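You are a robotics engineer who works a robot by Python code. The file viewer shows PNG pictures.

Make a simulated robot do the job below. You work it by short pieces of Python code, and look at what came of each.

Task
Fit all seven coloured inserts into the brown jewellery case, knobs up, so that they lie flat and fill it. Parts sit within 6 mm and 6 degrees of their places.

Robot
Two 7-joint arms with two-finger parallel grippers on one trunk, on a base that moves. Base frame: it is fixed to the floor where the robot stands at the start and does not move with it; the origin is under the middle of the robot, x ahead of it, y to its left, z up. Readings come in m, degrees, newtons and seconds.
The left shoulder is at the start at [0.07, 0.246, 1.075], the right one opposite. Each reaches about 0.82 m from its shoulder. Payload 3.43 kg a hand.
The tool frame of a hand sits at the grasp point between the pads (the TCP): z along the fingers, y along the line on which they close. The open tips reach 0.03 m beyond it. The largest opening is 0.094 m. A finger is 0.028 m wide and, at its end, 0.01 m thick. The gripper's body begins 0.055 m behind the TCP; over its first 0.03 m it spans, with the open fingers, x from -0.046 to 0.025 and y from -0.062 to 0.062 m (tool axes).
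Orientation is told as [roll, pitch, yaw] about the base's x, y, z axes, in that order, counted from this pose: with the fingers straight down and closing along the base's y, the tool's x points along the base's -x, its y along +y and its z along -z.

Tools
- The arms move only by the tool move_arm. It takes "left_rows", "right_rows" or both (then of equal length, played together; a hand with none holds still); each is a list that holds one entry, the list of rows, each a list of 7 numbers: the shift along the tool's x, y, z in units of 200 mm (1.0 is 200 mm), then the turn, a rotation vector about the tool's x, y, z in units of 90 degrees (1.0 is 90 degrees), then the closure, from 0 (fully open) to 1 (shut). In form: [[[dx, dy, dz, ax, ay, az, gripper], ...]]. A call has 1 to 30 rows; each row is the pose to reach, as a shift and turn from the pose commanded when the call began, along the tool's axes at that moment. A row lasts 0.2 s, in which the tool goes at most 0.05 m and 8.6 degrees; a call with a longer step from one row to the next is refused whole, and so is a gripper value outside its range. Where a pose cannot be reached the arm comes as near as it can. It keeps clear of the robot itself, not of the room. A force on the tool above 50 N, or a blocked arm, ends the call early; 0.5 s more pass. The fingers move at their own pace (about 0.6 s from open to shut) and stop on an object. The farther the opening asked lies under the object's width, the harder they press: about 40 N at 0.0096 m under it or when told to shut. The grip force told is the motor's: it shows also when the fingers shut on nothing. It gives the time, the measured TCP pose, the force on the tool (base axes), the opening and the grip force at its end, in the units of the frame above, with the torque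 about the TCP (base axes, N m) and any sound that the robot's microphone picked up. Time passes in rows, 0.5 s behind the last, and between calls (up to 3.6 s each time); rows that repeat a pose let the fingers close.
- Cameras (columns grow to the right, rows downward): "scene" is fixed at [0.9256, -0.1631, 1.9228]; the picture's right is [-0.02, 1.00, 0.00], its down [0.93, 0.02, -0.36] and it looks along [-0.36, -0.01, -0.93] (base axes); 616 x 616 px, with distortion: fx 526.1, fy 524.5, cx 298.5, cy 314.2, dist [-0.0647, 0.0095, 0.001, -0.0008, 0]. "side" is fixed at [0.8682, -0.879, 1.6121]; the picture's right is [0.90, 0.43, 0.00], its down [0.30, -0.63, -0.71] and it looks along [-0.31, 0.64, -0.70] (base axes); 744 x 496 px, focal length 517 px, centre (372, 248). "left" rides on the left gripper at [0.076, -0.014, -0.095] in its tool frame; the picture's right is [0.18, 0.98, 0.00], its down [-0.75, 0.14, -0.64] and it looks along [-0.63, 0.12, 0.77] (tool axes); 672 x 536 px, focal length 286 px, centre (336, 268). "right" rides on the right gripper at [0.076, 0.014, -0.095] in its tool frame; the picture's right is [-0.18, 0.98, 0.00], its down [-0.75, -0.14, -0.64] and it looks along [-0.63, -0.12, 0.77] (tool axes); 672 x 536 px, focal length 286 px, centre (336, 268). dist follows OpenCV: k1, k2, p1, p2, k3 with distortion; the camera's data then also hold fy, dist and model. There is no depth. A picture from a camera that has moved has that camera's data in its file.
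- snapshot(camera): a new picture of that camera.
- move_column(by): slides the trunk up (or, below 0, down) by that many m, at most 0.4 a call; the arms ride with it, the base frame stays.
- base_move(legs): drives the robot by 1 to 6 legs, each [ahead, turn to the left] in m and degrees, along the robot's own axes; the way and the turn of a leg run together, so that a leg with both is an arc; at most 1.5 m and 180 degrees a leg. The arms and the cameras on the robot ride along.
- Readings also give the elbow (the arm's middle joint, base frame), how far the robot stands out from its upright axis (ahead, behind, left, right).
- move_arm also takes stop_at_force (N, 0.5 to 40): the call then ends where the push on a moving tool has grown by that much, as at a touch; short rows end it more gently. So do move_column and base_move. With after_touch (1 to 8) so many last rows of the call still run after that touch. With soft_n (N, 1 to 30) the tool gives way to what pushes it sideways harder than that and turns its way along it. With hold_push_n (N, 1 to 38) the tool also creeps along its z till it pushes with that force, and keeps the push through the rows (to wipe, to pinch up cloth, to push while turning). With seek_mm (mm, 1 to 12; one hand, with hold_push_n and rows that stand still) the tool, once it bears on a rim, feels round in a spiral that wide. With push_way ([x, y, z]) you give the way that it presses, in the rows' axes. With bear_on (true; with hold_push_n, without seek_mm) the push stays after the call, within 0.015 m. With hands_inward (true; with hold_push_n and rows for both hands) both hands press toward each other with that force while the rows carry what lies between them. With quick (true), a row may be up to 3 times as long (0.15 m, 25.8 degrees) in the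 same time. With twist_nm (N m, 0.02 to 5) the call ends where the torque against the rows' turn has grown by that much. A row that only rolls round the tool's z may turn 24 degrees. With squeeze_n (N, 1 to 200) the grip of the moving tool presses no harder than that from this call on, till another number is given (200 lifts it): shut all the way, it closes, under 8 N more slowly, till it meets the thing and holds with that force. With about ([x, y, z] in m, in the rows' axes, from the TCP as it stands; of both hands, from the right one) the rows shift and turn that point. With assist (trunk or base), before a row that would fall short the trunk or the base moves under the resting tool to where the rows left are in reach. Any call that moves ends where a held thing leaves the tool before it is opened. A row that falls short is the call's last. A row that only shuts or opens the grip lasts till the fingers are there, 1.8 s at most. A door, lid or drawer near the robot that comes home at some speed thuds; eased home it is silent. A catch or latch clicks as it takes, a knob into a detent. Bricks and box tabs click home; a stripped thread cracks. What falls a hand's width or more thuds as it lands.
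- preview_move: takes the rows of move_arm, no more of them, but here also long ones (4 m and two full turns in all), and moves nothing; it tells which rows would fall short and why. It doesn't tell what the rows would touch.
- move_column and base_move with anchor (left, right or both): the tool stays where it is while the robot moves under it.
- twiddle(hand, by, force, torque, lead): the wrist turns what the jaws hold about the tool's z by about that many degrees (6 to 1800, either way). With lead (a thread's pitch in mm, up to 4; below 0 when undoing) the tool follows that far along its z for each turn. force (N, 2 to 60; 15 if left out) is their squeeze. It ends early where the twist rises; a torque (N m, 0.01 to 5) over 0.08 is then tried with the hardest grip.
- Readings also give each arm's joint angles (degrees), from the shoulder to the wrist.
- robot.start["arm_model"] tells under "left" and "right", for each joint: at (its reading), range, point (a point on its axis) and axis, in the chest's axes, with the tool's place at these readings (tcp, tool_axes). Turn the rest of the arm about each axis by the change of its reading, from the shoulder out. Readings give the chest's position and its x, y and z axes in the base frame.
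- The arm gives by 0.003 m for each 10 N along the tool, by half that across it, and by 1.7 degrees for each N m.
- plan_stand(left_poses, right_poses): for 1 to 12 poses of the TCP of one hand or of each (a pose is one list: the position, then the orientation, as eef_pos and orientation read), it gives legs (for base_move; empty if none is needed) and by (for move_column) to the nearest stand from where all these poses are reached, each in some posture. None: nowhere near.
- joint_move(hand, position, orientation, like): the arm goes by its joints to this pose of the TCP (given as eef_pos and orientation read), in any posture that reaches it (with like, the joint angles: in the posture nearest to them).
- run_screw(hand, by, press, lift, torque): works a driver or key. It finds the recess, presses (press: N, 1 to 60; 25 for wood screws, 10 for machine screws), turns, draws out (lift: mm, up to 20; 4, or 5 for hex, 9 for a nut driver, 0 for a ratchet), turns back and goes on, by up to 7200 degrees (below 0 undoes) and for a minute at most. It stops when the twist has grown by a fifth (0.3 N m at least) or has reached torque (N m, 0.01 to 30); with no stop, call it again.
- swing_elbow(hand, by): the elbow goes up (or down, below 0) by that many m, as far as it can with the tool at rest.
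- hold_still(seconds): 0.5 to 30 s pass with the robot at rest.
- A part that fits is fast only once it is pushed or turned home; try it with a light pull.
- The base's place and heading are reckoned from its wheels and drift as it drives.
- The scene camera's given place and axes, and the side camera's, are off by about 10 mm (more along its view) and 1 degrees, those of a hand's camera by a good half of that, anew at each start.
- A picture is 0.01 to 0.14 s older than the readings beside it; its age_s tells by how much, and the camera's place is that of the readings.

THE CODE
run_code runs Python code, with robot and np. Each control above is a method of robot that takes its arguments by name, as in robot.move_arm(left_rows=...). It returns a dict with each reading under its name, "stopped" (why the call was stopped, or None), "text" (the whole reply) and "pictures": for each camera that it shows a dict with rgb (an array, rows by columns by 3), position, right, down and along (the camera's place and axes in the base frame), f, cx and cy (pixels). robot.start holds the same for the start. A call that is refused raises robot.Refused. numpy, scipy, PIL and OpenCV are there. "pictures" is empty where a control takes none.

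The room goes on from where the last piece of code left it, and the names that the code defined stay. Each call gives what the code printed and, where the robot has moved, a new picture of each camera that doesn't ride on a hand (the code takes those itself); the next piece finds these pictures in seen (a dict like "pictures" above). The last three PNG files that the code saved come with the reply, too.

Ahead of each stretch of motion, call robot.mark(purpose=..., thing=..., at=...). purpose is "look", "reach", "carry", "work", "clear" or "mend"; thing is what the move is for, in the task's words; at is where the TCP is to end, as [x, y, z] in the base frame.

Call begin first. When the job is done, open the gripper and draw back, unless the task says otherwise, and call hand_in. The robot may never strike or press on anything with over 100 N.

Request:
begin()

```text
The code runs in /workdir/runs/start0.
time_s: 0.0
left_eef_pos: [0.5373, 0.0963, 1.1549]
left_orientation: [-0.1, 0.1, 0.0]
left_force: [-0.4, -0.3, 0.3]
left_moment: [-0.02, 0.02, -0.02]
left_grip_width: 0.094
left_gripper_force: 0.1
left_joint angles: [153.6, -5.2, 19.9, 64.3, 30.4, -108.3, 54.9]
left_elbow: [0.2219, 0.2077, 1.3196]
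right_eef_pos: [0.435, -0.3759, 1.0863]
right_orientation: [-0.1, 0.0, 0.0]
right_force: [0.5, 0.4, 1.1]
right_moment: [-0.01, -0.02, -0.02]
right_grip_width: 0.0938
right_gripper_force: 0.1
right_joint angles: [169.6, -8.3, -27.2, 103.0, 37.4, -85.2, -5.3]
right_elbow: [0.1486, -0.2199, 1.3542]
trunk travel left (down, up): [-0.655, 0.185]
robot x, y, heading: [-0.0002, -0.0022, -0.1]
stands out: [0.598, 0.272, 0.309, 0.437]
chest position: [-0.0002, 0.0001, 1.0752]
chest axes: [[1.0, 0.0, -0.0001], [0.0, 1.0, 0.0001], [0.0001, -0.0001, 1.0]]
at 0 s; pictures: scene, side
```

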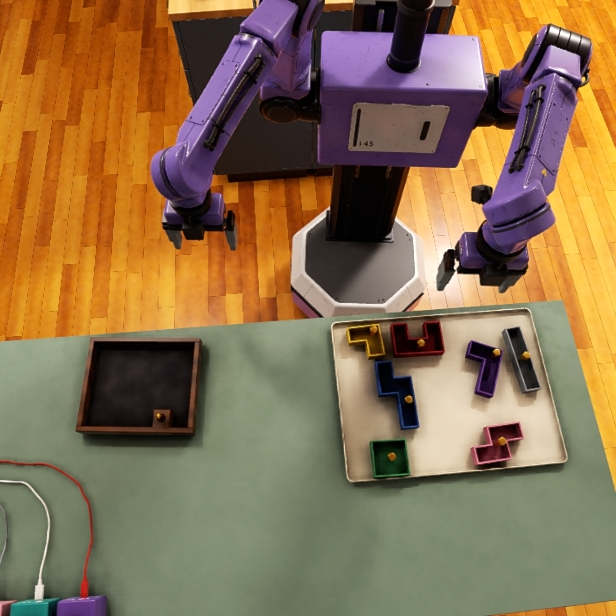

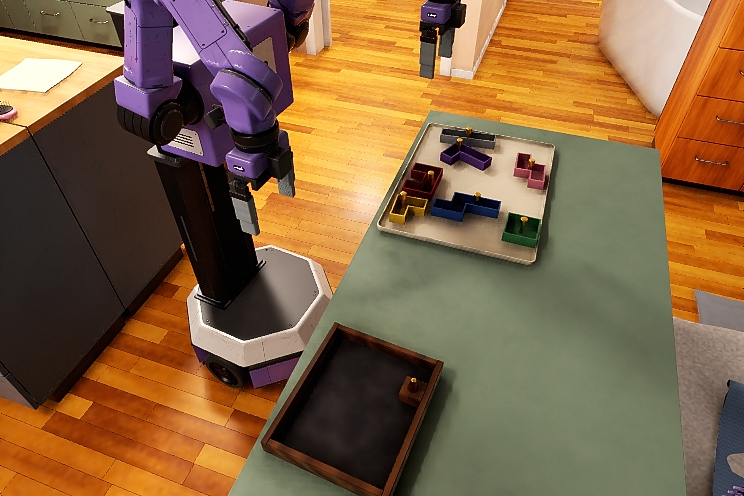

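```python
from PIL import Image
import cv2
S=robot.start
print(S.keys())
for k,p in S['pictures'].items():
    print(k,{a:b for a,b in p.items() if a!='rgb'})
print(S['arm_model'])
def crop(rgb,x0,y0,x1,y1,s,name):
    im=Image.fromarray(np.asarray(rgb,dtype=np.uint8)[y0:y1,x0:x1]).resize(((x1-x0)*s,(y1-y0)*s),Image.BICUBIC)
    im.save(name)
sc=S['pictures']['scene'];sd=S['pictures']['side']
crop(sc['rgb'],325,300,575,490,5,'a.png')
crop(sc['rgb'],65,325,215,450,7,'b.png')
crop(sd['rgb'],370,110,570,270,6,'c.png')
```

```text
dict_keys(['stopped', 'text', 'time_s', 'left_eef_pos', 'left_orientation', 'left_force', 'left_moment', 'left_grip_width', 'left_gripper_force', 'left_joint angles', 'left_elbow', 'right_eef_pos', 'right_orientation', 'right_force', 'right_moment', 'right_grip_width', 'right_gripper_force', 'right_joint angles', 'right_elbow', 'trunk travel left (down, up)', 'robot x, y, heading', 'stands out', 'chest position', 'chest axes', 'pictures', 'arm_model'])
scene {'position': array([ 0.9256, -0.1631,  1.9228]), 'right': array([-0.0241,  0.9997,  0.    ]), 'down': array([ 0.9333,  0.0225, -0.3584]), 'along': array([-0.3583, -0.0086, -0.9336]), 'f': 526.1, 'cx': 298.5, 'cy': 314.2, 'fy': 524.5, 'dist': array([-0.0647,  0.0095,  0.001 , -0.0008,  0.    ]), 'model': 'radial', 'age_s': 0.074}
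right {'position': array([ 0.3573, -0.3613,  1.1829]), 'right': array([1.839e-01, 9.830e-01, 8.000e-04]), 'down': array([ 0.7531, -0.1414,  0.6425]), 'along': array([ 0.6316, -0.1176, -0.7663]), 'f': 285.7, 'cx': 336.0, 'cy': 268.0, 'age_s': 0.092}
left {'position': array([0.4625, 0.0809, 1.2498]), 'right': array([-1.852e-01,  9.827e-01,  2.000e-04]), 'down': array([0.7534, 0.1419, 0.6422]), 'along': array([ 0.631 ,  0.1191, -0.7666]), 'f': 285.7, 'cx': 336.0, 'cy': 268.0, 'age_s': 0.08}
side {'position': array([ 0.8682, -0.879 ,  1.6121]), 'right': array([0.9006, 0.4347, 0.    ]), 'down': array([ 0.304 , -0.6297, -0.7149]), 'along': array([-0.3107,  0.6438, -0.6993]), 'f': 517.1, 'cx': 372.0, 'cy': 248.0, 'age_s': 0.078}
{'left': {'at': [153.6, -5.2, 19.94, 64.28, 30.37, -108.3, 54.9], 'range': [[-66.0, 170.0], [-23.0, 147.0], [-147.0, 147.0], [2.0, 144.0], [-164.0, 164.0], [-164.0, 164.0], [-172.0, 172.0]], 'point': [[0.0699, 0.1771, 0.0001], [0.0699, 0.2464, 0.0001], [0.1083, 0.2385, 0.0775], [0.2226, 0.2101, 0.2451], [0.3242, 0.1751, 0.2732], [0.5376, 0.0965, 0.2699], [0.5377, 0.0965, 0.2149]], 'axis': [[0.0, -1.0, 0.0001], [-0.8957, 0.0, 0.4446], [-0.4427, 0.0905, -0.8921], [0.3433, 0.9362, -0.0754], [-0.9384, 0.3453, 0.0143], [-0.7086, -0.4979, 0.5], [-0.0004, 0.0002, 1.0]], 'slides': [False, False, False, False, False, False, False], 'tcp': [0.5377, 0.0965, 0.0799], 'tool_axes': [[-1.0, -0.0001, -0.0004], [-0.0001, 1.0, -0.0002], [0.0004, -0.0002, -1.0]]}, 'right': {'at': [169.6, -8.28, -27.24, 103.05, 37.38, -85.16, -5.26], 'range': [[-66.0, 170.0], [-23.0, 147.0], [-147.0, 147.0], [2.0, 144.0], [-164.0, 164.0], [-164.0, 164.0], [-172.0, 172.0]], 'point': [[0.0699, -0.177, 0.0001], [0.0699, -0.2462, 0.0001], [0.0854, -0.2337, 0.0846], [0.1478, -0.2179, 0.2791], [0.247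, -0.2675, 0.2731], [0.4343, -0.3753, 0.202], [0.4343, -0.3753, 0.147]], 'axis': [[0.0, -1.0, 0.0001], [0.9836, 0.0, -0.1804], [0.1785, 0.1441, 0.9733], [0.4272, 0.8798, -0.2086], [0.8232, -0.4738, -0.3127], [-0.0788, -0.8624, -0.5], [0.0006, -0.0002, -1.0]], 'slides': [False, False, False, False, False, False, False], 'tcp': [0.4344, -0.3753, 0.012], 'tool_axes': [[-1.0, -0.0003, -0.0006], [-0.0003, 1.0, -0.0002], [0.0006, -0.0002, -1.0]]}}
at 0 s; pictures: a.png, b.png, c.png
```

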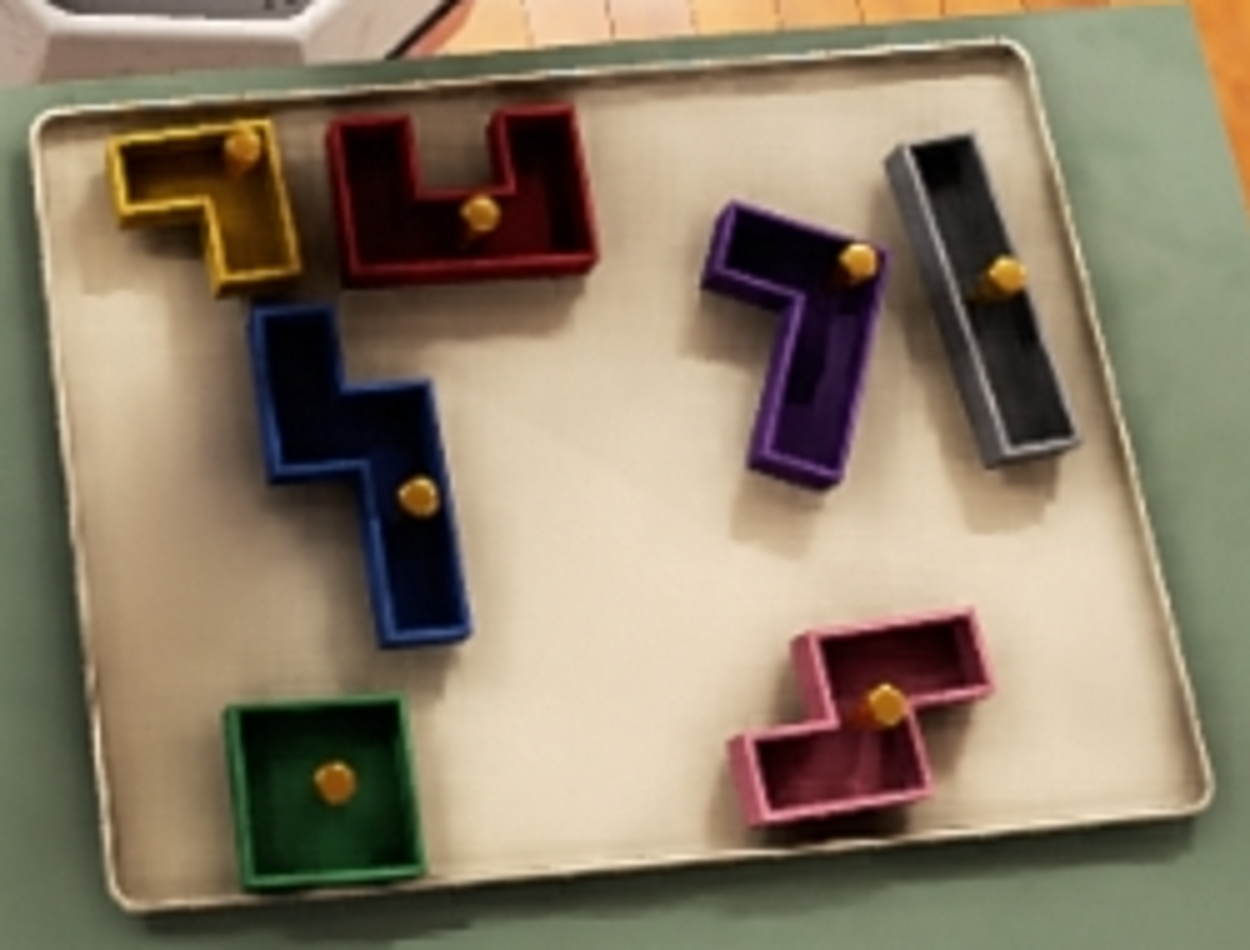

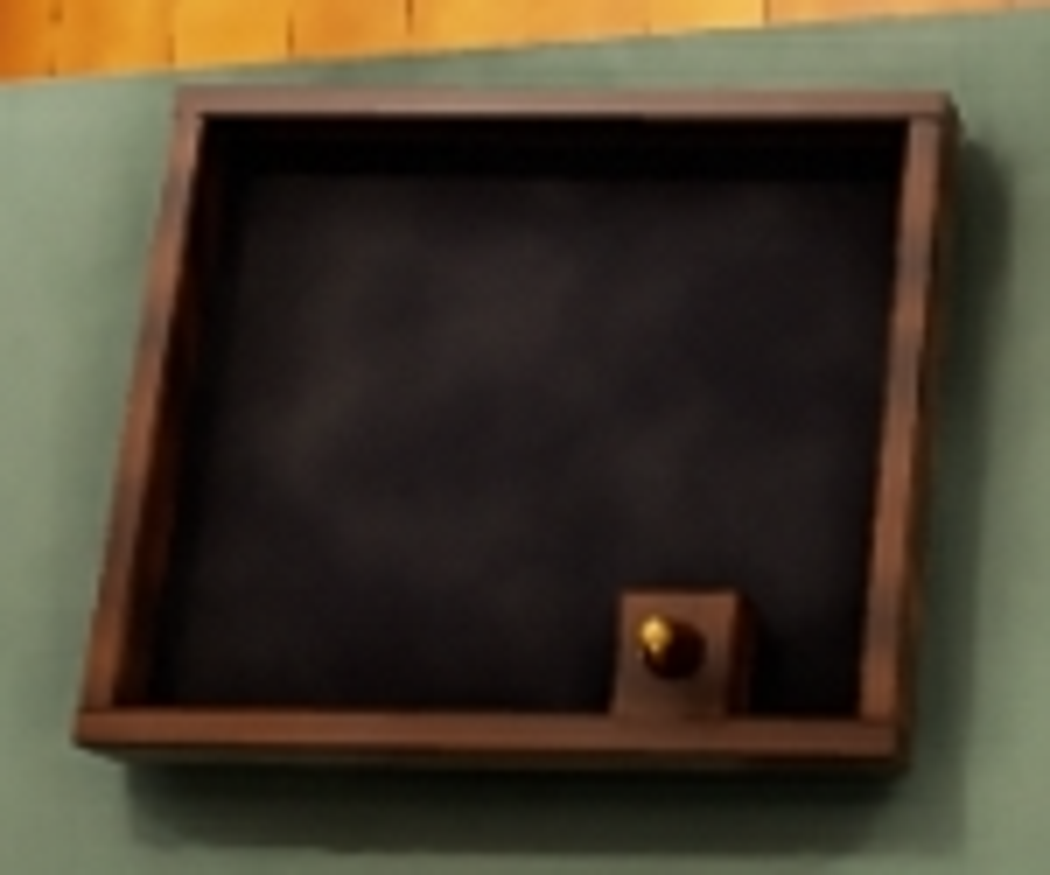

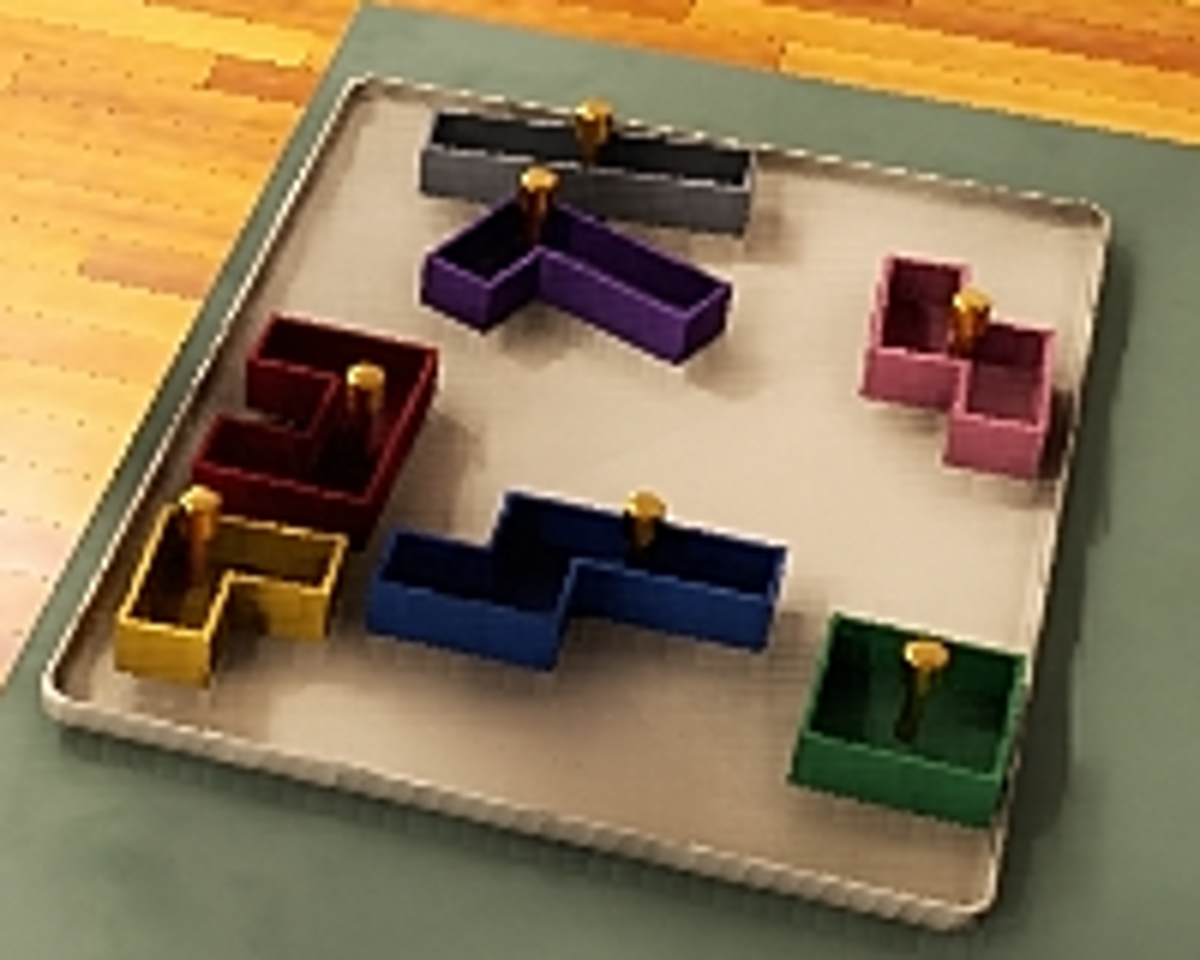

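```python
L0=robot.snapshot(camera='left')['pictures']['left'];R0=robot.snapshot(camera='right')['pictures']['right']
crop(L0['rgb'],0,0,672,536,2,'a.png')
crop(R0['rgb'],0,0,672,536,2,'b.png')
crop(sd['rgb'],250,310,460,496,5,'c.png')
```

```text
at 0 s; pictures: a.png, b.png, c.png
```

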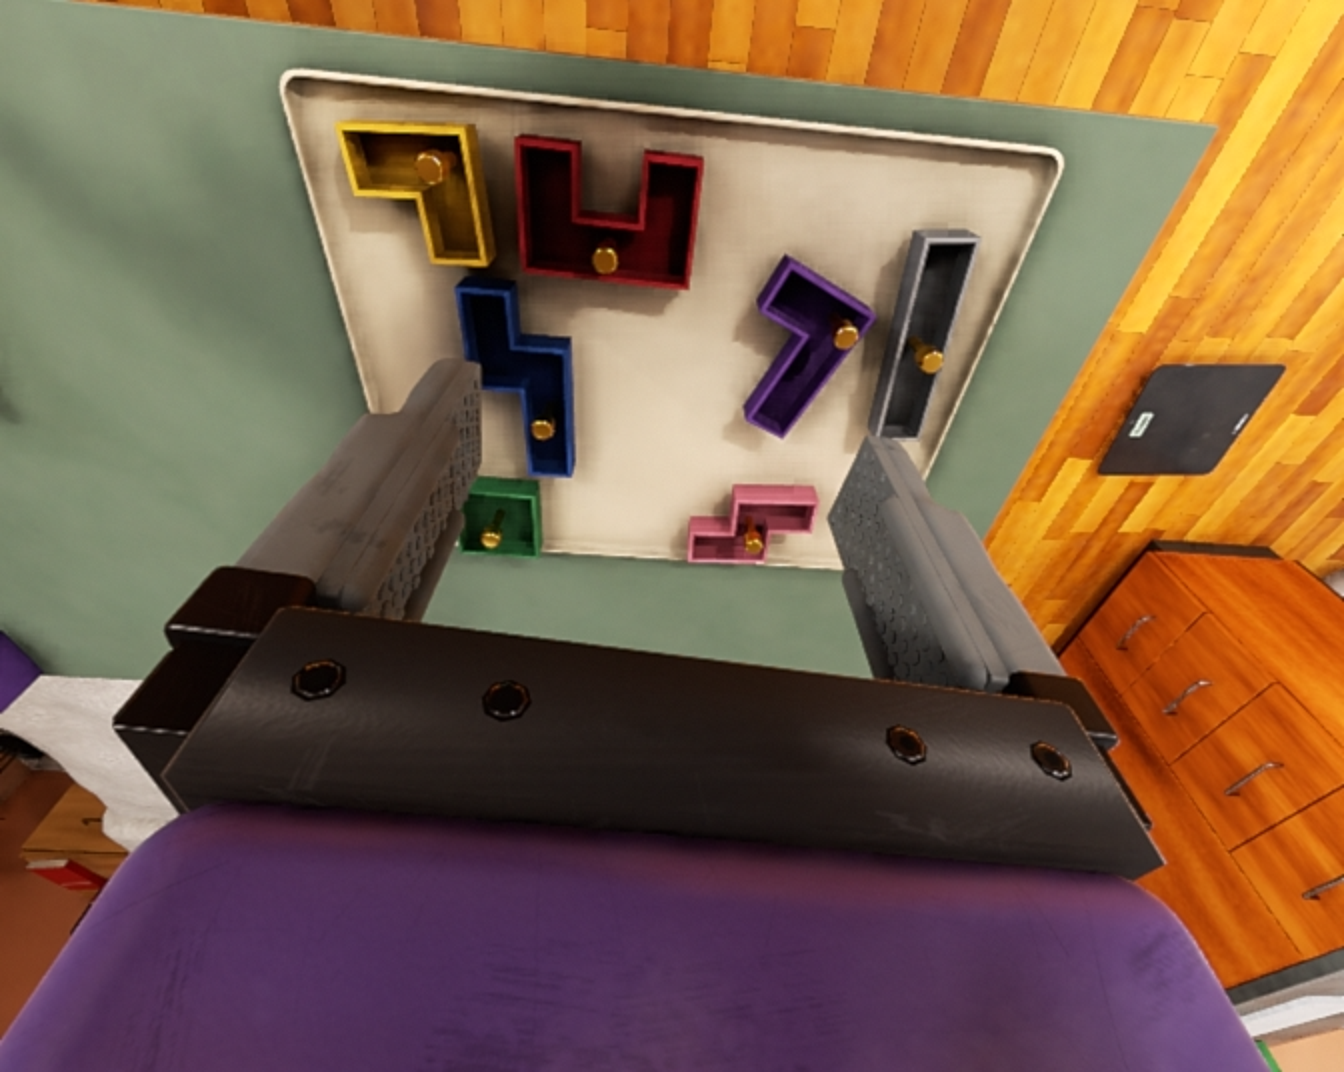

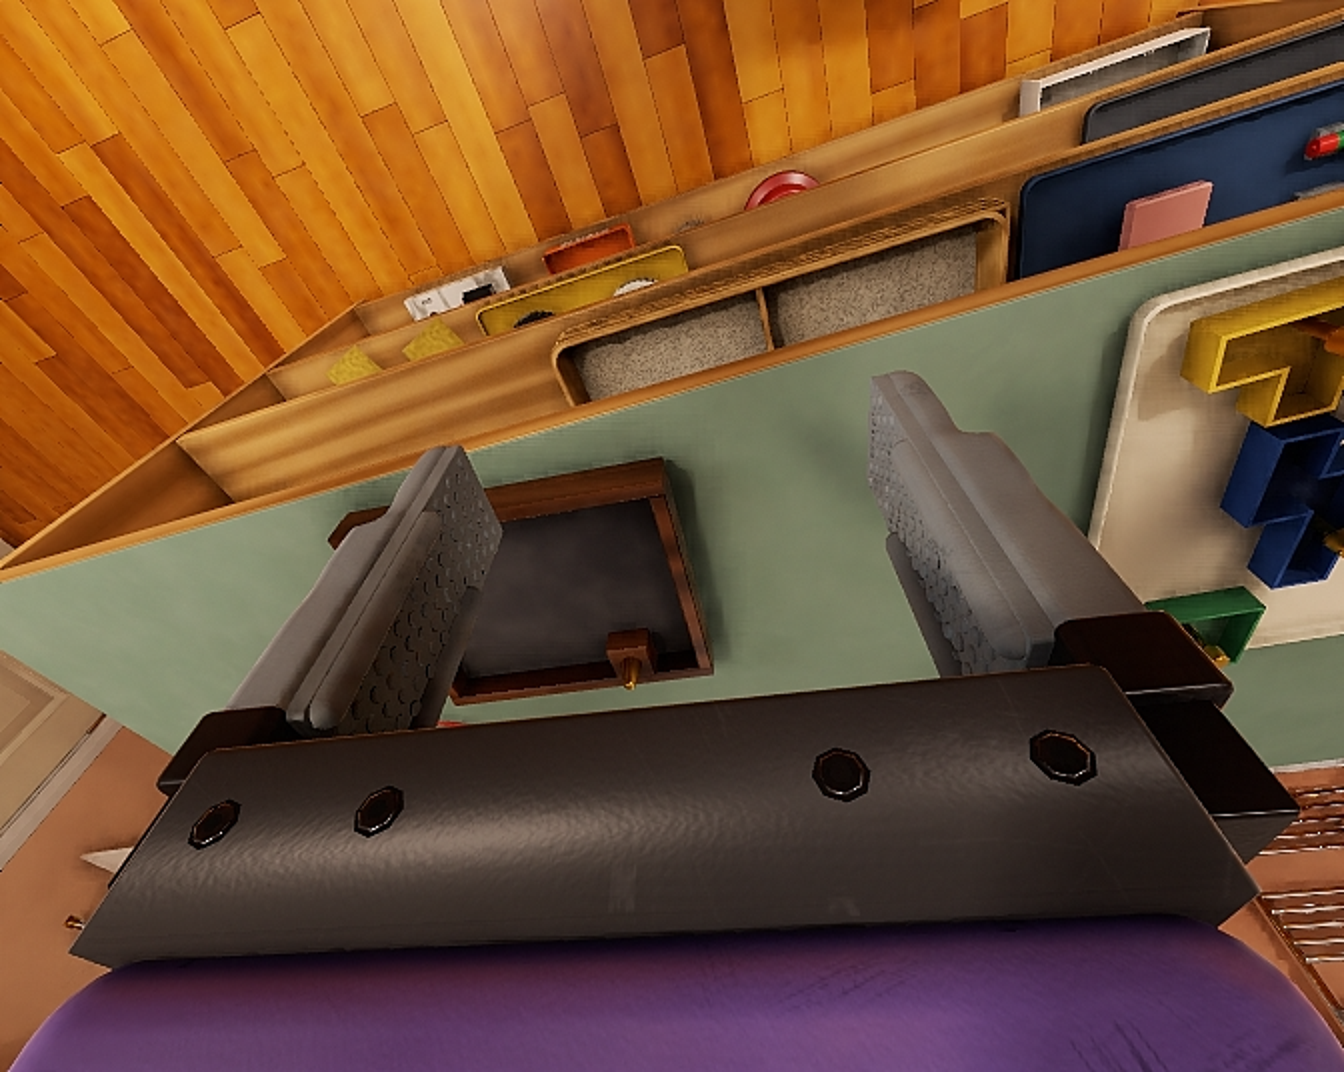

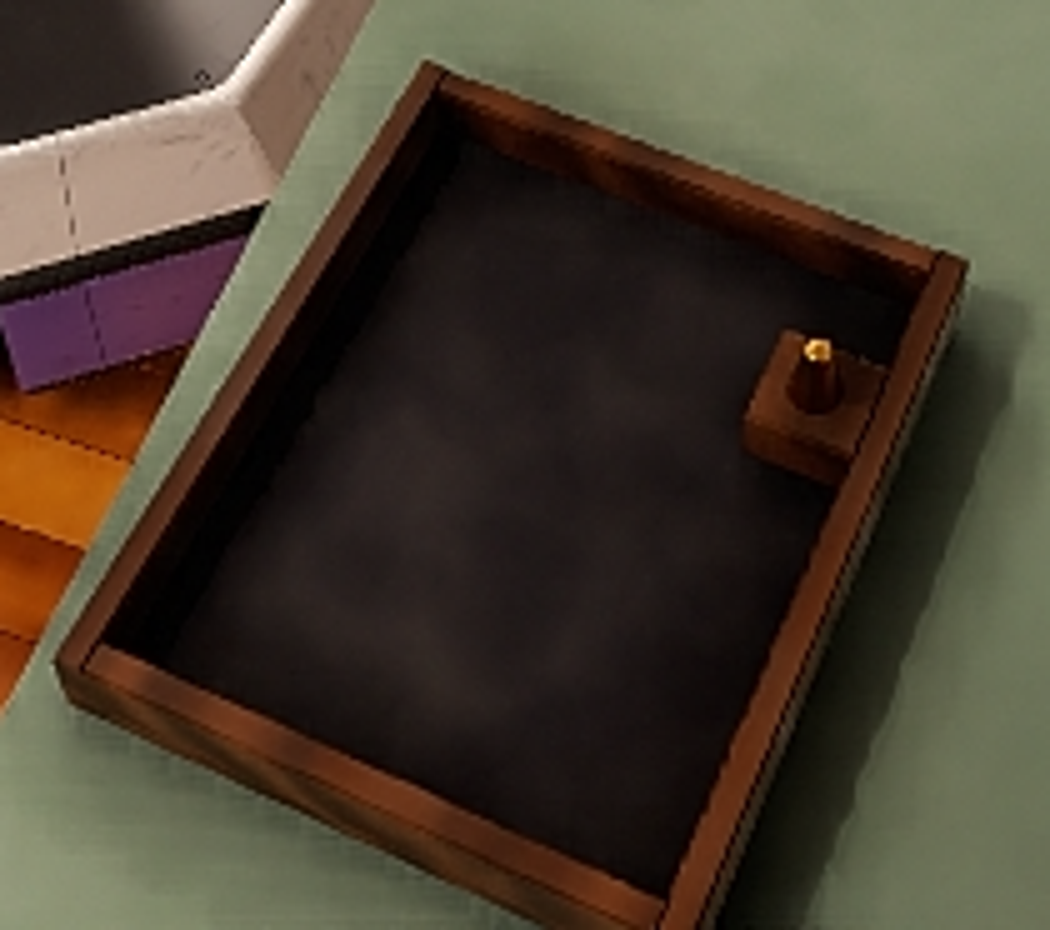

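```python
from scipy.spatial.transform import Rotation as Rot
from scipy.optimize import least_squares
shapes={'yellow':[(0,0),(0,1),(1,1)],'red':[(0,0),(0,2),(1,0),(1,1),(1,2)],'blue':[(0,0),(1,0),(1,1),(2,1),(3,1)],
'green':[(0,0),(0,1),(1,0),(1,1)],'purple':[(0,0),(0,1),(1,1),(2,1)],'grey':[(0,0),(1,0),(2,0),(3,0)],'pink':[(0,1),(0,2),(1,0),(1,1)]}
def rot90(c,k):
    for _ in range(k%4): c=(-c[1],c[0])
    return c
board={(r,c) for r in range(5) for c in range(6)}-{(4,4)}
pl={}
for n,s in shapes.items():
    d={}
    for k in range(4):
        q=[rot90(c,k) for c in s]
        for a in range(-5,10):
            for b in range(-5,10):
                f=frozenset((x+a,y+b) for x,y in q)
                if f<=board: d.setdefault(f,[]).append((k,a,b))
    pl[n]=d
sols=[]
def rec(free,left,cur):
    if not left: sols.append(dict(cur));return
    c=min(free)
    for n in left:
        for f in pl[n]:
            if c in f and f<=free: rec(free-f,left-{n},cur+[(n,f)])
rec(frozenset(board),set(shapes),[])
print(len(sols))
for s in sols:
    for r in range(5): print(' '.join(next((n[:4].ljust(4) for n,f in s.items() if (r,c) in f),'####') for c in range(6)))
    print({n:pl[n][f] for n,f in s.items()})
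def camR(p): 
    M=np.array([p['right'],p['down'],p['along']]).T
    U,_,V=np.linalg.svd(M);return U@V
def mk(p): return dict(R=camR(p),t=np.array(p['position'],float),fx=p['f'],fy=p.get('fy',p['f']),cx=p['cx'],cy=p['cy'],dist=np.array(p.get('dist',np.zeros(5)),float),rgb=np.asarray(p['rgb'],np.uint8))
def proj(c,P):
    P=np.atleast_2d(P);q=(P-c['t'])@c['R'];x=q[:,0]/q[:,2];y=q[:,1]/q[:,2]
    k1,k2,p1,p2,k3=c['dist'];r2=x*x+y*y;f=1+k1*r2+k2*r2*r2
    xd=x*f+2*p1*x*y+p2*(r2+2*x*x);yd=y*f+p1*(r2+2*y*y)+2*p2*x*y
    return np.c_[c['fx']*xd+c['cx'],c['fy']*yd+c['cy']]
def ray(c,uv):
    K=np.array([[c['fx'],0,c['cx']],[0,c['fy'],c['cy']],[0,0,1]])
    n=cv2.undistortPoints(np.array(uv,float).reshape(-1,1,2),K,c['dist']).reshape(2)
    d=c['R']@np.r_[n,1];return d/np.linalg.norm(d)
def onz(c,uv,z):
    d=ray(c,uv);return c['t']+d*(z-c['t'][2])/d[2]
def tri(obs):
    A=np.zeros((3,3));b=np.zeros(3)
    for c,uv in obs:
        d=ray(c,uv);M=np.eye(3)-np.outer(d,d);A+=M;b+=M@c['t']
    return np.linalg.solve(A,b)
C0={'scene':mk(sc),'side':mk(sd),'left':mk(L0),'right':mk(R0)}
A_=lambda x,y:(325+x/5,300+y/5);B_=lambda x,y:(65+x/7,325+y/7);D_=lambda x,y:(370+x/6,110+y/6);E_=lambda x,y:(250+x/5,310+y/5);H_=lambda x,y:(x/2,y/2)
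pts={
'yellow':dict(scene=A_(242,147),side=D_(200,497),left=H_(429,166)),
'red':dict(scene=A_(481,213),side=D_(365,375),left=H_(605,260)),
'blue':dict(scene=A_(419,496),side=D_(646,503),left=H_(542,429)),
'green':dict(scene=A_(336,782),side=D_(927,654),left=H_(491,539),right=H_(1219,659)),
'purple':dict(scene=A_(858,261),side=D_(539,177),left=H_(846,336)),
'grey':dict(scene=A_(1007,273),side=D_(594,110),left=H_(931,360)),
'pink':dict(scene=A_(886,705),side=D_(972,299),left=H_(754,544)),
'c_nl':dict(scene=B_(948,93),side=E_(428,61),right=H_(663,474)),
'c_fl':dict(scene=B_(898,757),side=E_(968,262),right=H_(713,673)),
'c_nr':dict(scene=B_(178,88),side=E_(54,661)),
'c_fr':dict(scene=B_(76,742),right=H_(455,704)),
'post':dict(scene=B_(654,633),side=E_(817,349),right=H_(631,685)),
'y00':dict(scene=A_(112,140),side=D_(115,623),left=H_(336,123),right=H_(1222,336)),
'y10':dict(scene=A_(122,213),side=D_(208,637),left=H_(354,196),right=H_(1211,393)),
'g11':dict(scene=A_(405,696),side=D_(836,615),left=H_(540,483),right=H_(1265,605)),
}
for n,o in pts.items():
    P=tri([(C0[k],uv) for k,uv in o.items()]);print(n,P.round(4),{k:(proj(C0[k],P)[0]-uv).round(1) for k,uv in o.items()})
```

```text
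1
purp blue grey grey grey grey
purp blue blue red  red  red 
purp purp blue red  pink red 
gree gree blue yell pink pink
gree gree yell yell #### pink
{'purple': [(2, 2, 1)], 'blue': [(0, 0, 1)], 'grey': [(1, 0, 2), (3, 0, 5)], 'red': [(2, 2, 5)], 'pink': [(1, 4, 4), (3, 2, 5)], 'green': [(0, 3, 0), (1, 4, 0), (2, 4, 1), (3, 3, 1)], 'yellow': [(3, 3, 3)]}
yellow [ 0.5407 -0.0265  0.8892] {'scene': array([-5.3, -8.4]), 'side': array([2.5, 1.7]), 'left': array([11.9, 13.5])}
red [0.5689 0.0718 0.8874] {'scene': array([-5.9, -7.6]), 'side': array([2.5, 2.3]), 'left': array([ 9.6, 10.2])}
blue [0.6906 0.0403 0.8877] {'scene': array([-5.9, -7.2]), 'side': array([1.8, 2.6]), 'left': array([8.6, 7.9])}
green [0.8043 0.0029 0.8898] {'scene': array([-6., -7.]), 'side': array([1.7, 1.3]), 'left': array([7.6, 7.6]), 'right': array([-2.6, -1.9])}
purple [0.5862 0.2318 0.8844] {'scene': array([-5.1, -7.2]), 'side': array([2.4, 4. ]), 'left': array([8.2, 8.8])}
grey [0.5905 0.296  0.8818] {'scene': array([-5. , -6.7]), 'side': array([2.6, 4.2]), 'left': array([8.4, 7.5])}
pink [0.7713 0.2232 0.8843] {'scene': array([-5.5, -6.6]), 'side': array([2.3, 4. ]), 'left': array([6.9, 6.5])}
c_nl [ 0.5679 -0.3932  0.8611] {'scene': array([-5.6, -4.7]), 'side': array([3.5, 3.3]), 'right': array([ 9.8, -1.5])}
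c_fl [ 0.7729 -0.3895  0.8703] {'scene': array([-7. , -3.6]), 'side': array([4.4, 1.2]), 'right': array([ 6.9, -2.8])}
c_nr [ 0.5665 -0.6288  0.8403] {'scene': array([-0.3, -4. ]), 'side': array([5.1, 2.7])}
c_fr [ 0.7772 -0.629   0.87  ] {'scene': array([-8. , -3.2]), 'right': array([ 9.3, -2.5])}
post [ 0.7435 -0.4562  0.8948] {'scene': array([-6.8, -3.9]), 'side': array([4.1, 0.9]), 'right': array([ 7. , -2.9])}
y00 [ 0.5318 -0.0805  0.8676] {'scene': array([-5.9, -8. ]), 'side': array([2.9, 1.1]), 'left': array([13.7, 12. ]), 'right': array([0.8, 0.7])}
y10 [ 0.566  -0.0759  0.8701] {'scene': array([-5.6, -7.8]), 'side': array([2.5, 1.1]), 'left': array([12.3, 10.9]), 'right': array([-0.1,  0.4])}
g11 [0.7657 0.0367 0.8658] {'scene': array([-5.4, -7.8]), 'side': array([1. , 1.9]), 'left': array([ 6.7, 12. ]), 'right': array([-3.3, -4.5])}
at 0 s; pictures: none, as the robot has not moved
```

```python
def gam(rgb,g=0.6): return (255*(np.asarray(rgb)/255.)**g).astype(np.uint8)
def tile(items,name):
    ims=[Image.fromarray(gam(r,g)[y0:y1,x0:x1]).resize(((x1-x0)*s,(y1-y0)*s),Image.BICUBIC) for r,x0,y0,x1,y1,s,g in items]
    W=sum(i.width for i in ims);H=max(i.height for i in ims);o=Image.new('RGB',(W,H));x=0
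    for i in ims:o.paste(i,(x,0));x+=i.width
    o.save(name)
tile([(sc['rgb'],150,180,250,270,7,.7),(sc['rgb'],430,220,540,310,7,.7)],'a.png')
tile([(sd['rgb'],215,140,315,250,8,.7),(sd['rgb'],405,0,475,110,8,.7)],'b.png')
for h in ['left','right']:
    p=np.array(S[h+'_eef_pos'])
    for sgn in(-1,1):
        P=p+[0,sgn*0.052,-0.03]
        print(h,sgn,proj(C0['scene'],P),proj(C0['side'],P),proj(C0[h],p+[-0.014,sgn*0.047,-0.03])*2,proj(C0[h],p+[0.014,sgn*0.047,-0.03])*2)
```

```text
left -1 [[427.05903561 271.77371082]] [[423.48154989  81.73105929]] [[486.40005654 365.55137237]] [[488.53320207 467.32665079]]
left 1 [[488.02661511 273.34723235]] [[441.51981711  61.15576749]] [[873.98522226 432.86652332]] [[832.95702922 520.01576465]]
right -1 [[164.4086686  233.24916543]] [[248.67293212 236.28452899]] [[478.49366206 438.50574703]] [[517.73889281 523.43649655]]
right 1 [[219.25575542 234.18182107]] [[284.59547259 198.71895195]] [[858.11940393 373.5095113 ]] [[855.80765691 472.25786699]]
at 0 s; pictures: a.png, b.png
```

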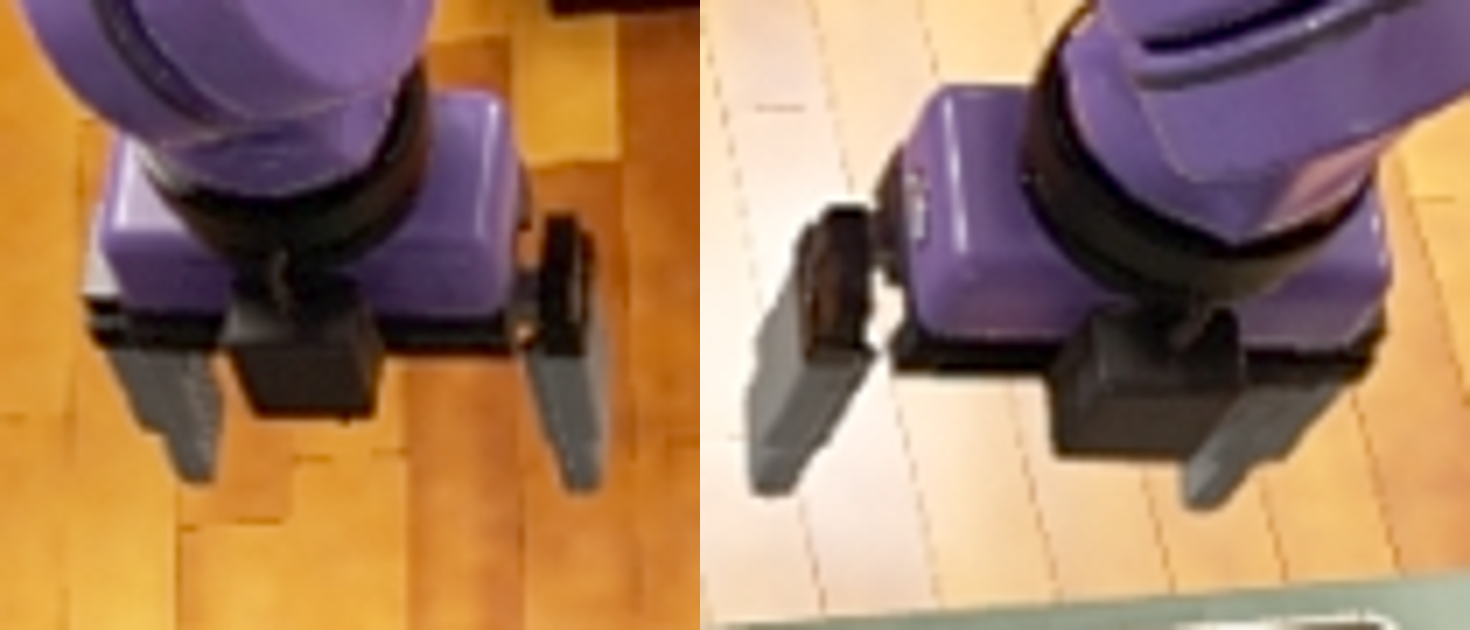

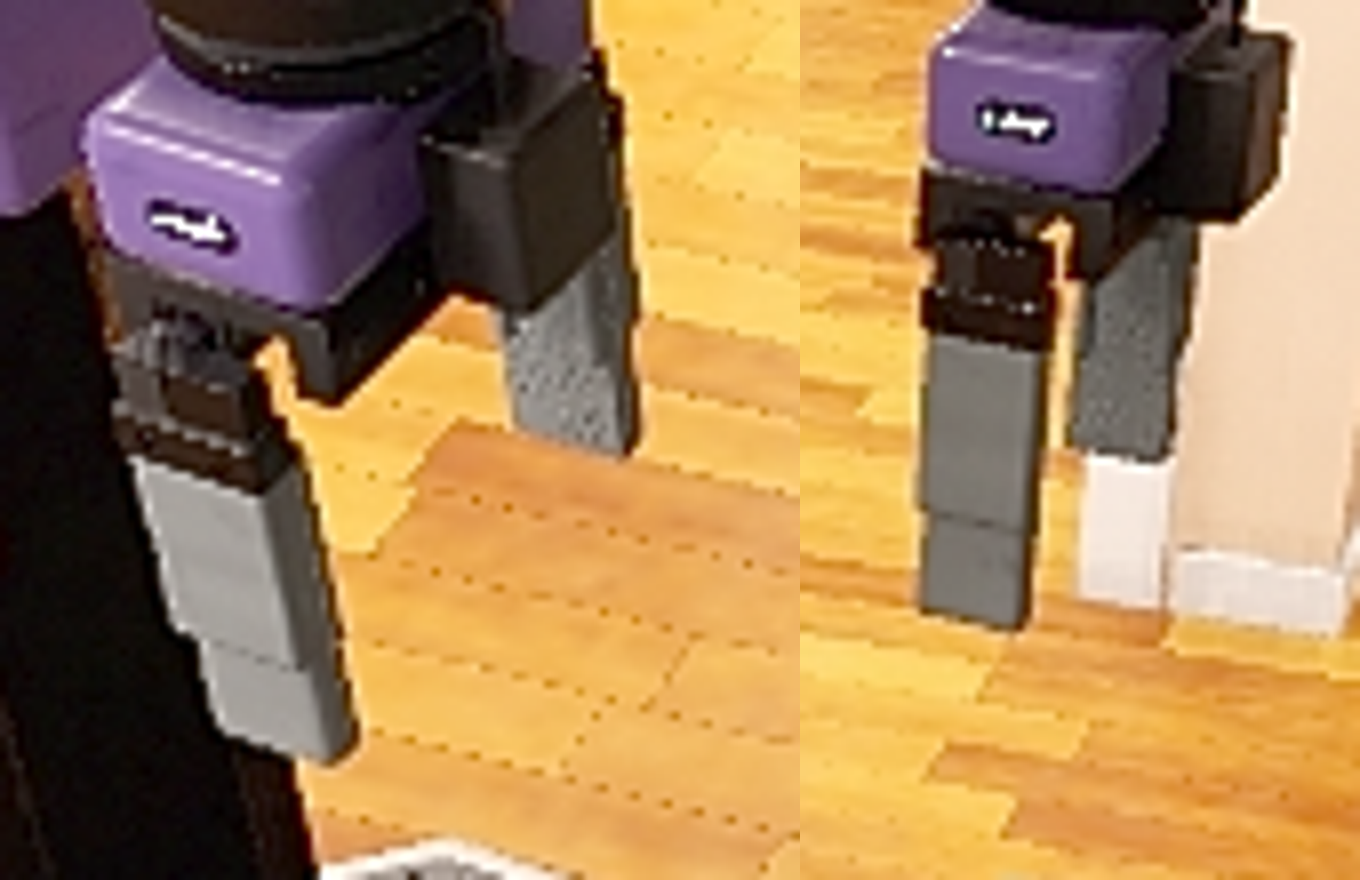

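```python
R0T=np.diag([-1.,1,-1])
def toolR(o): return Rot.from_euler('xyz',o,degrees=True).as_matrix()@R0T
pL=np.array(S['left_eef_pos']);pR=np.array(S['right_eef_pos'])
known=[('scene',pR+[.013,-.052,-.03],(178.1,249)),('scene',pR+[.013,.052,-.03],(233,250.1)),('scene',pL+[.013,-.052,-.03],(440,290.7)),('scene',pL+[.013,.052,-.03],(501.9,292.6)),
('side',pR+[-.014,-.057,-.03],(215+218/8,140+735/8)),('side',pR+[.014,-.057,-.03],(215+330/8,140+768/8)),('side',pR+[-.014,.047,-.03],(215+515/8,140+432/8)),('side',pR+[.014,.047,-.03],(215+622/8,140+458/8)),
('side',pL+[-.014,-.057,-.03],(405+120/8,612/8)),('side',pL+[.014,-.057,-.03],(405+222/8,632/8)),('side',pL+[-.014,.047,-.03],(405+268/8,448/8)),('side',pL+[.014,.047,-.03],(405+362/8,463/8)),
('left',pL+[-.014,-.047,-.03],H_(479,364)),('left',pL+[-.014,.047,-.03],H_(868,434)),('left',pL+[.014,.047,-.03],H_(829,517)),
('right',pR+[-.014,-.047,-.03],H_(461,446)),('right',pR+[.014,-.047,-.03],H_(503,533)),('right',pR+[-.014,.047,-.03],H_(871,376)),('right',pR+[.014,.047,-.03],H_(868,478))]
cn=['scene','side','left','right'];pn=list(pts)
def adj(c,d):
    c=dict(c);c['R']=Rot.from_rotvec(d[3:]).as_matrix()@c['R'];c['t']=c['t']+d[:3];return c
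def res(x):
    C={k:adj(C0[k],x[6*i:6*i+6]) for i,k in enumerate(cn)};P=x[24:].reshape(-1,3);r=[]
    for i,k in enumerate(cn):
        s=1 if i<2 else .55
        r+=list(x[6*i:6*i+3]/(.008*s))+list(x[6*i+3:6*i+6]/(.014*s))
    for j,n in enumerate(pn):
        for k,uv in pts[n].items(): r+=list((proj(C[k],P[j])[0]-uv)/.5)
    for k,Q,uv in known: r+=list((proj(C[k],Q)[0]-uv)/(.7 if k[0]=='s' else 2))
    r+=list((P[:7,2]-P[:7,2].mean())/.0005)+list((P[7:11,2]-P[7:11,2].mean())/.0005)
    return np.array(r)
x0=np.r_[np.zeros(24),np.concatenate([tri([(C0[k],uv) for k,uv in pts[n].items()]) for n in pn])]
o=least_squares(res,x0,loss='soft_l1')
print(o.cost,len(o.fun));print(o.x[:24].reshape(4,6).round(4))
C1={k:adj(C0[k],o.x[6*i:6*i+6]) for i,k in enumerate(cn)}
P1=dict(zip(pn,o.x[24:].reshape(-1,3)))
for n,P in P1.items(): print(n,P.round(4),{k:(proj(C1[k],P)[0]-uv).round(1) for k,uv in pts[n].items()})
for k,Q,uv in known: print(k,(proj(C1[k],Q)[0]-uv).round(1))
```

```text
38.632984595190486 167
[[ 0.0012 -0.0083  0.004  -0.0108  0.0189  0.015 ]
 [-0.0038  0.0006 -0.0035 -0.007  -0.002   0.0025]
 [-0.0013  0.0001  0.0017  0.0008 -0.004   0.0095]
 [ 0.0056  0.0004 -0.0096 -0.0068  0.0099  0.0032]]
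yellow [ 0.5325 -0.0386  0.8869] {'scene': array([ 0.3, -0.7]), 'side': array([-0.1,  0.2]), 'left': array([-0.1,  0.2])}
red [0.5606 0.0603 0.8869] {'scene': array([-0. ,  0.1]), 'side': array([ 0.4, -0.2]), 'left': array([-0.1, -0.2])}
blue [0.6821 0.0297 0.8871] {'scene': array([-0.1,  0.2]), 'side': array([-0.1,  0.2]), 'left': array([ 0.2, -0.1])}
green [ 0.7955 -0.0065  0.8868] {'scene': array([-0.2, -0. ]), 'side': array([-0.2, -0.3]), 'left': array([ 0.5, -0.2]), 'right': array([-0.1,  1.5])}
purple [0.5759 0.2181 0.887 ] {'scene': array([ 0.2, -0.1]), 'side': array([0. , 0.4]), 'left': array([-0.1, -0. ])}
grey [0.5799 0.2797 0.887 ] {'scene': array([-0.2,  0.2]), 'side': array([ 0.2, -0. ]), 'left': array([ 0.1, -0.1])}
pink [0.7592 0.2111 0.8868] {'scene': array([-0. , -0.2]), 'side': array([-0.1,  0.1]), 'left': array([0. , 0.4])}
c_nl [ 0.5605 -0.4054  0.8695] {'scene': array([ 0.5, -0.2]), 'side': array([-0.7, -0. ]), 'right': array([0. , 1.9])}
c_fl [ 0.7629 -0.4     0.87  ] {'scene': array([-0.5,  0.1]), 'side': array([-0. ,  0.2]), 'right': array([ 0.7, -0.5])}
c_nr [ 0.5683 -0.6455  0.8698] {'scene': array([ 0.1, -0. ]), 'side': array([-0. ,  0.1])}
c_fr [ 0.7692 -0.6391  0.8698] {'scene': array([-0.1, -0. ]), 'right': array([ 0.1, -0.1])}
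post [ 0.7349 -0.4659  0.8951] {'scene': array([0.5, 0.1]), 'side': array([ 0.1, -0.1]), 'right': array([-0.6,  0. ])}
y00 [ 0.5256 -0.0937  0.8666] {'scene': array([-0.5,  0.1]), 'side': array([ 0.7, -0.1]), 'left': array([-0.1,  0.1]), 'right': array([ 0.1, -0.3])}
y10 [ 0.5593 -0.0883  0.869 ] {'scene': array([0.1, 0. ]), 'side': array([ 0.4, -0.2]), 'left': array([ 0. , -0.3]), 'right': array([-0.1,  0.1])}
g11 [0.7582 0.0268 0.8641] {'scene': array([0.5, 0.1]), 'side': array([-0.3,  0. ]), 'left': array([-0.5,  5.2]), 'right': array([-0., -1.])}
scene [-0.3 -0. ]
scene [-0.7  0.3]
scene [ 0.4 -0.1]
scene [-0.1  0.1]
side [ 0.  -0.7]
side [0.9 0.5]
side [-0.5 -0.4]
side [0.2 0.9]
side [-0.5 -0.3]
side [-0.1  0. ]
side [-0.5 -0.5]
side [0.2 0.2]
left [ 2.9 -0.3]
left [-0.8 -0.5]
left [-1.6  0.8]
right [-0.2 -1.7]
right [0.6 0.3]
right [ 0.4 -0.5]
right [-0.3  1.9]
at 0 s; pictures: none, as the robot has not moved
```

```python
def ortho(c,x0,x1,y0,y1,z,res=0.00025,g=0.7):
    xs=np.arange(x0,x1,res)+res/2;ys=np.arange(y0,y1,res)+res/2
    X,Y=np.meshgrid(xs,ys,indexing='ij');P=np.c_[X.ravel(),Y.ravel(),np.full(X.size,z)]
    uv=(proj(c,P)-.5).astype(np.float32).reshape(len(xs),len(ys),2)
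    return cv2.remap(gam(c['rgb'],g),uv[...,0],uv[...,1],cv2.INTER_CUBIC)
Image.fromarray(ortho(C1['left'],.50,.75,-.11,.14,.867,.0002)).save('a.png')
Image.fromarray(ortho(C1['left'],.50,.82,.13,.33,.867,.00025)).save('b.png')
tile([(L0['rgb'],195,60,245,105,10,.7),(L0['rgb'],440,155,490,200,10,.7),(R0['rgb'],585,300,635,345,10,.7)],'c.png')
```

```text
at 0 s; pictures: a.png, b.png, c.png
```

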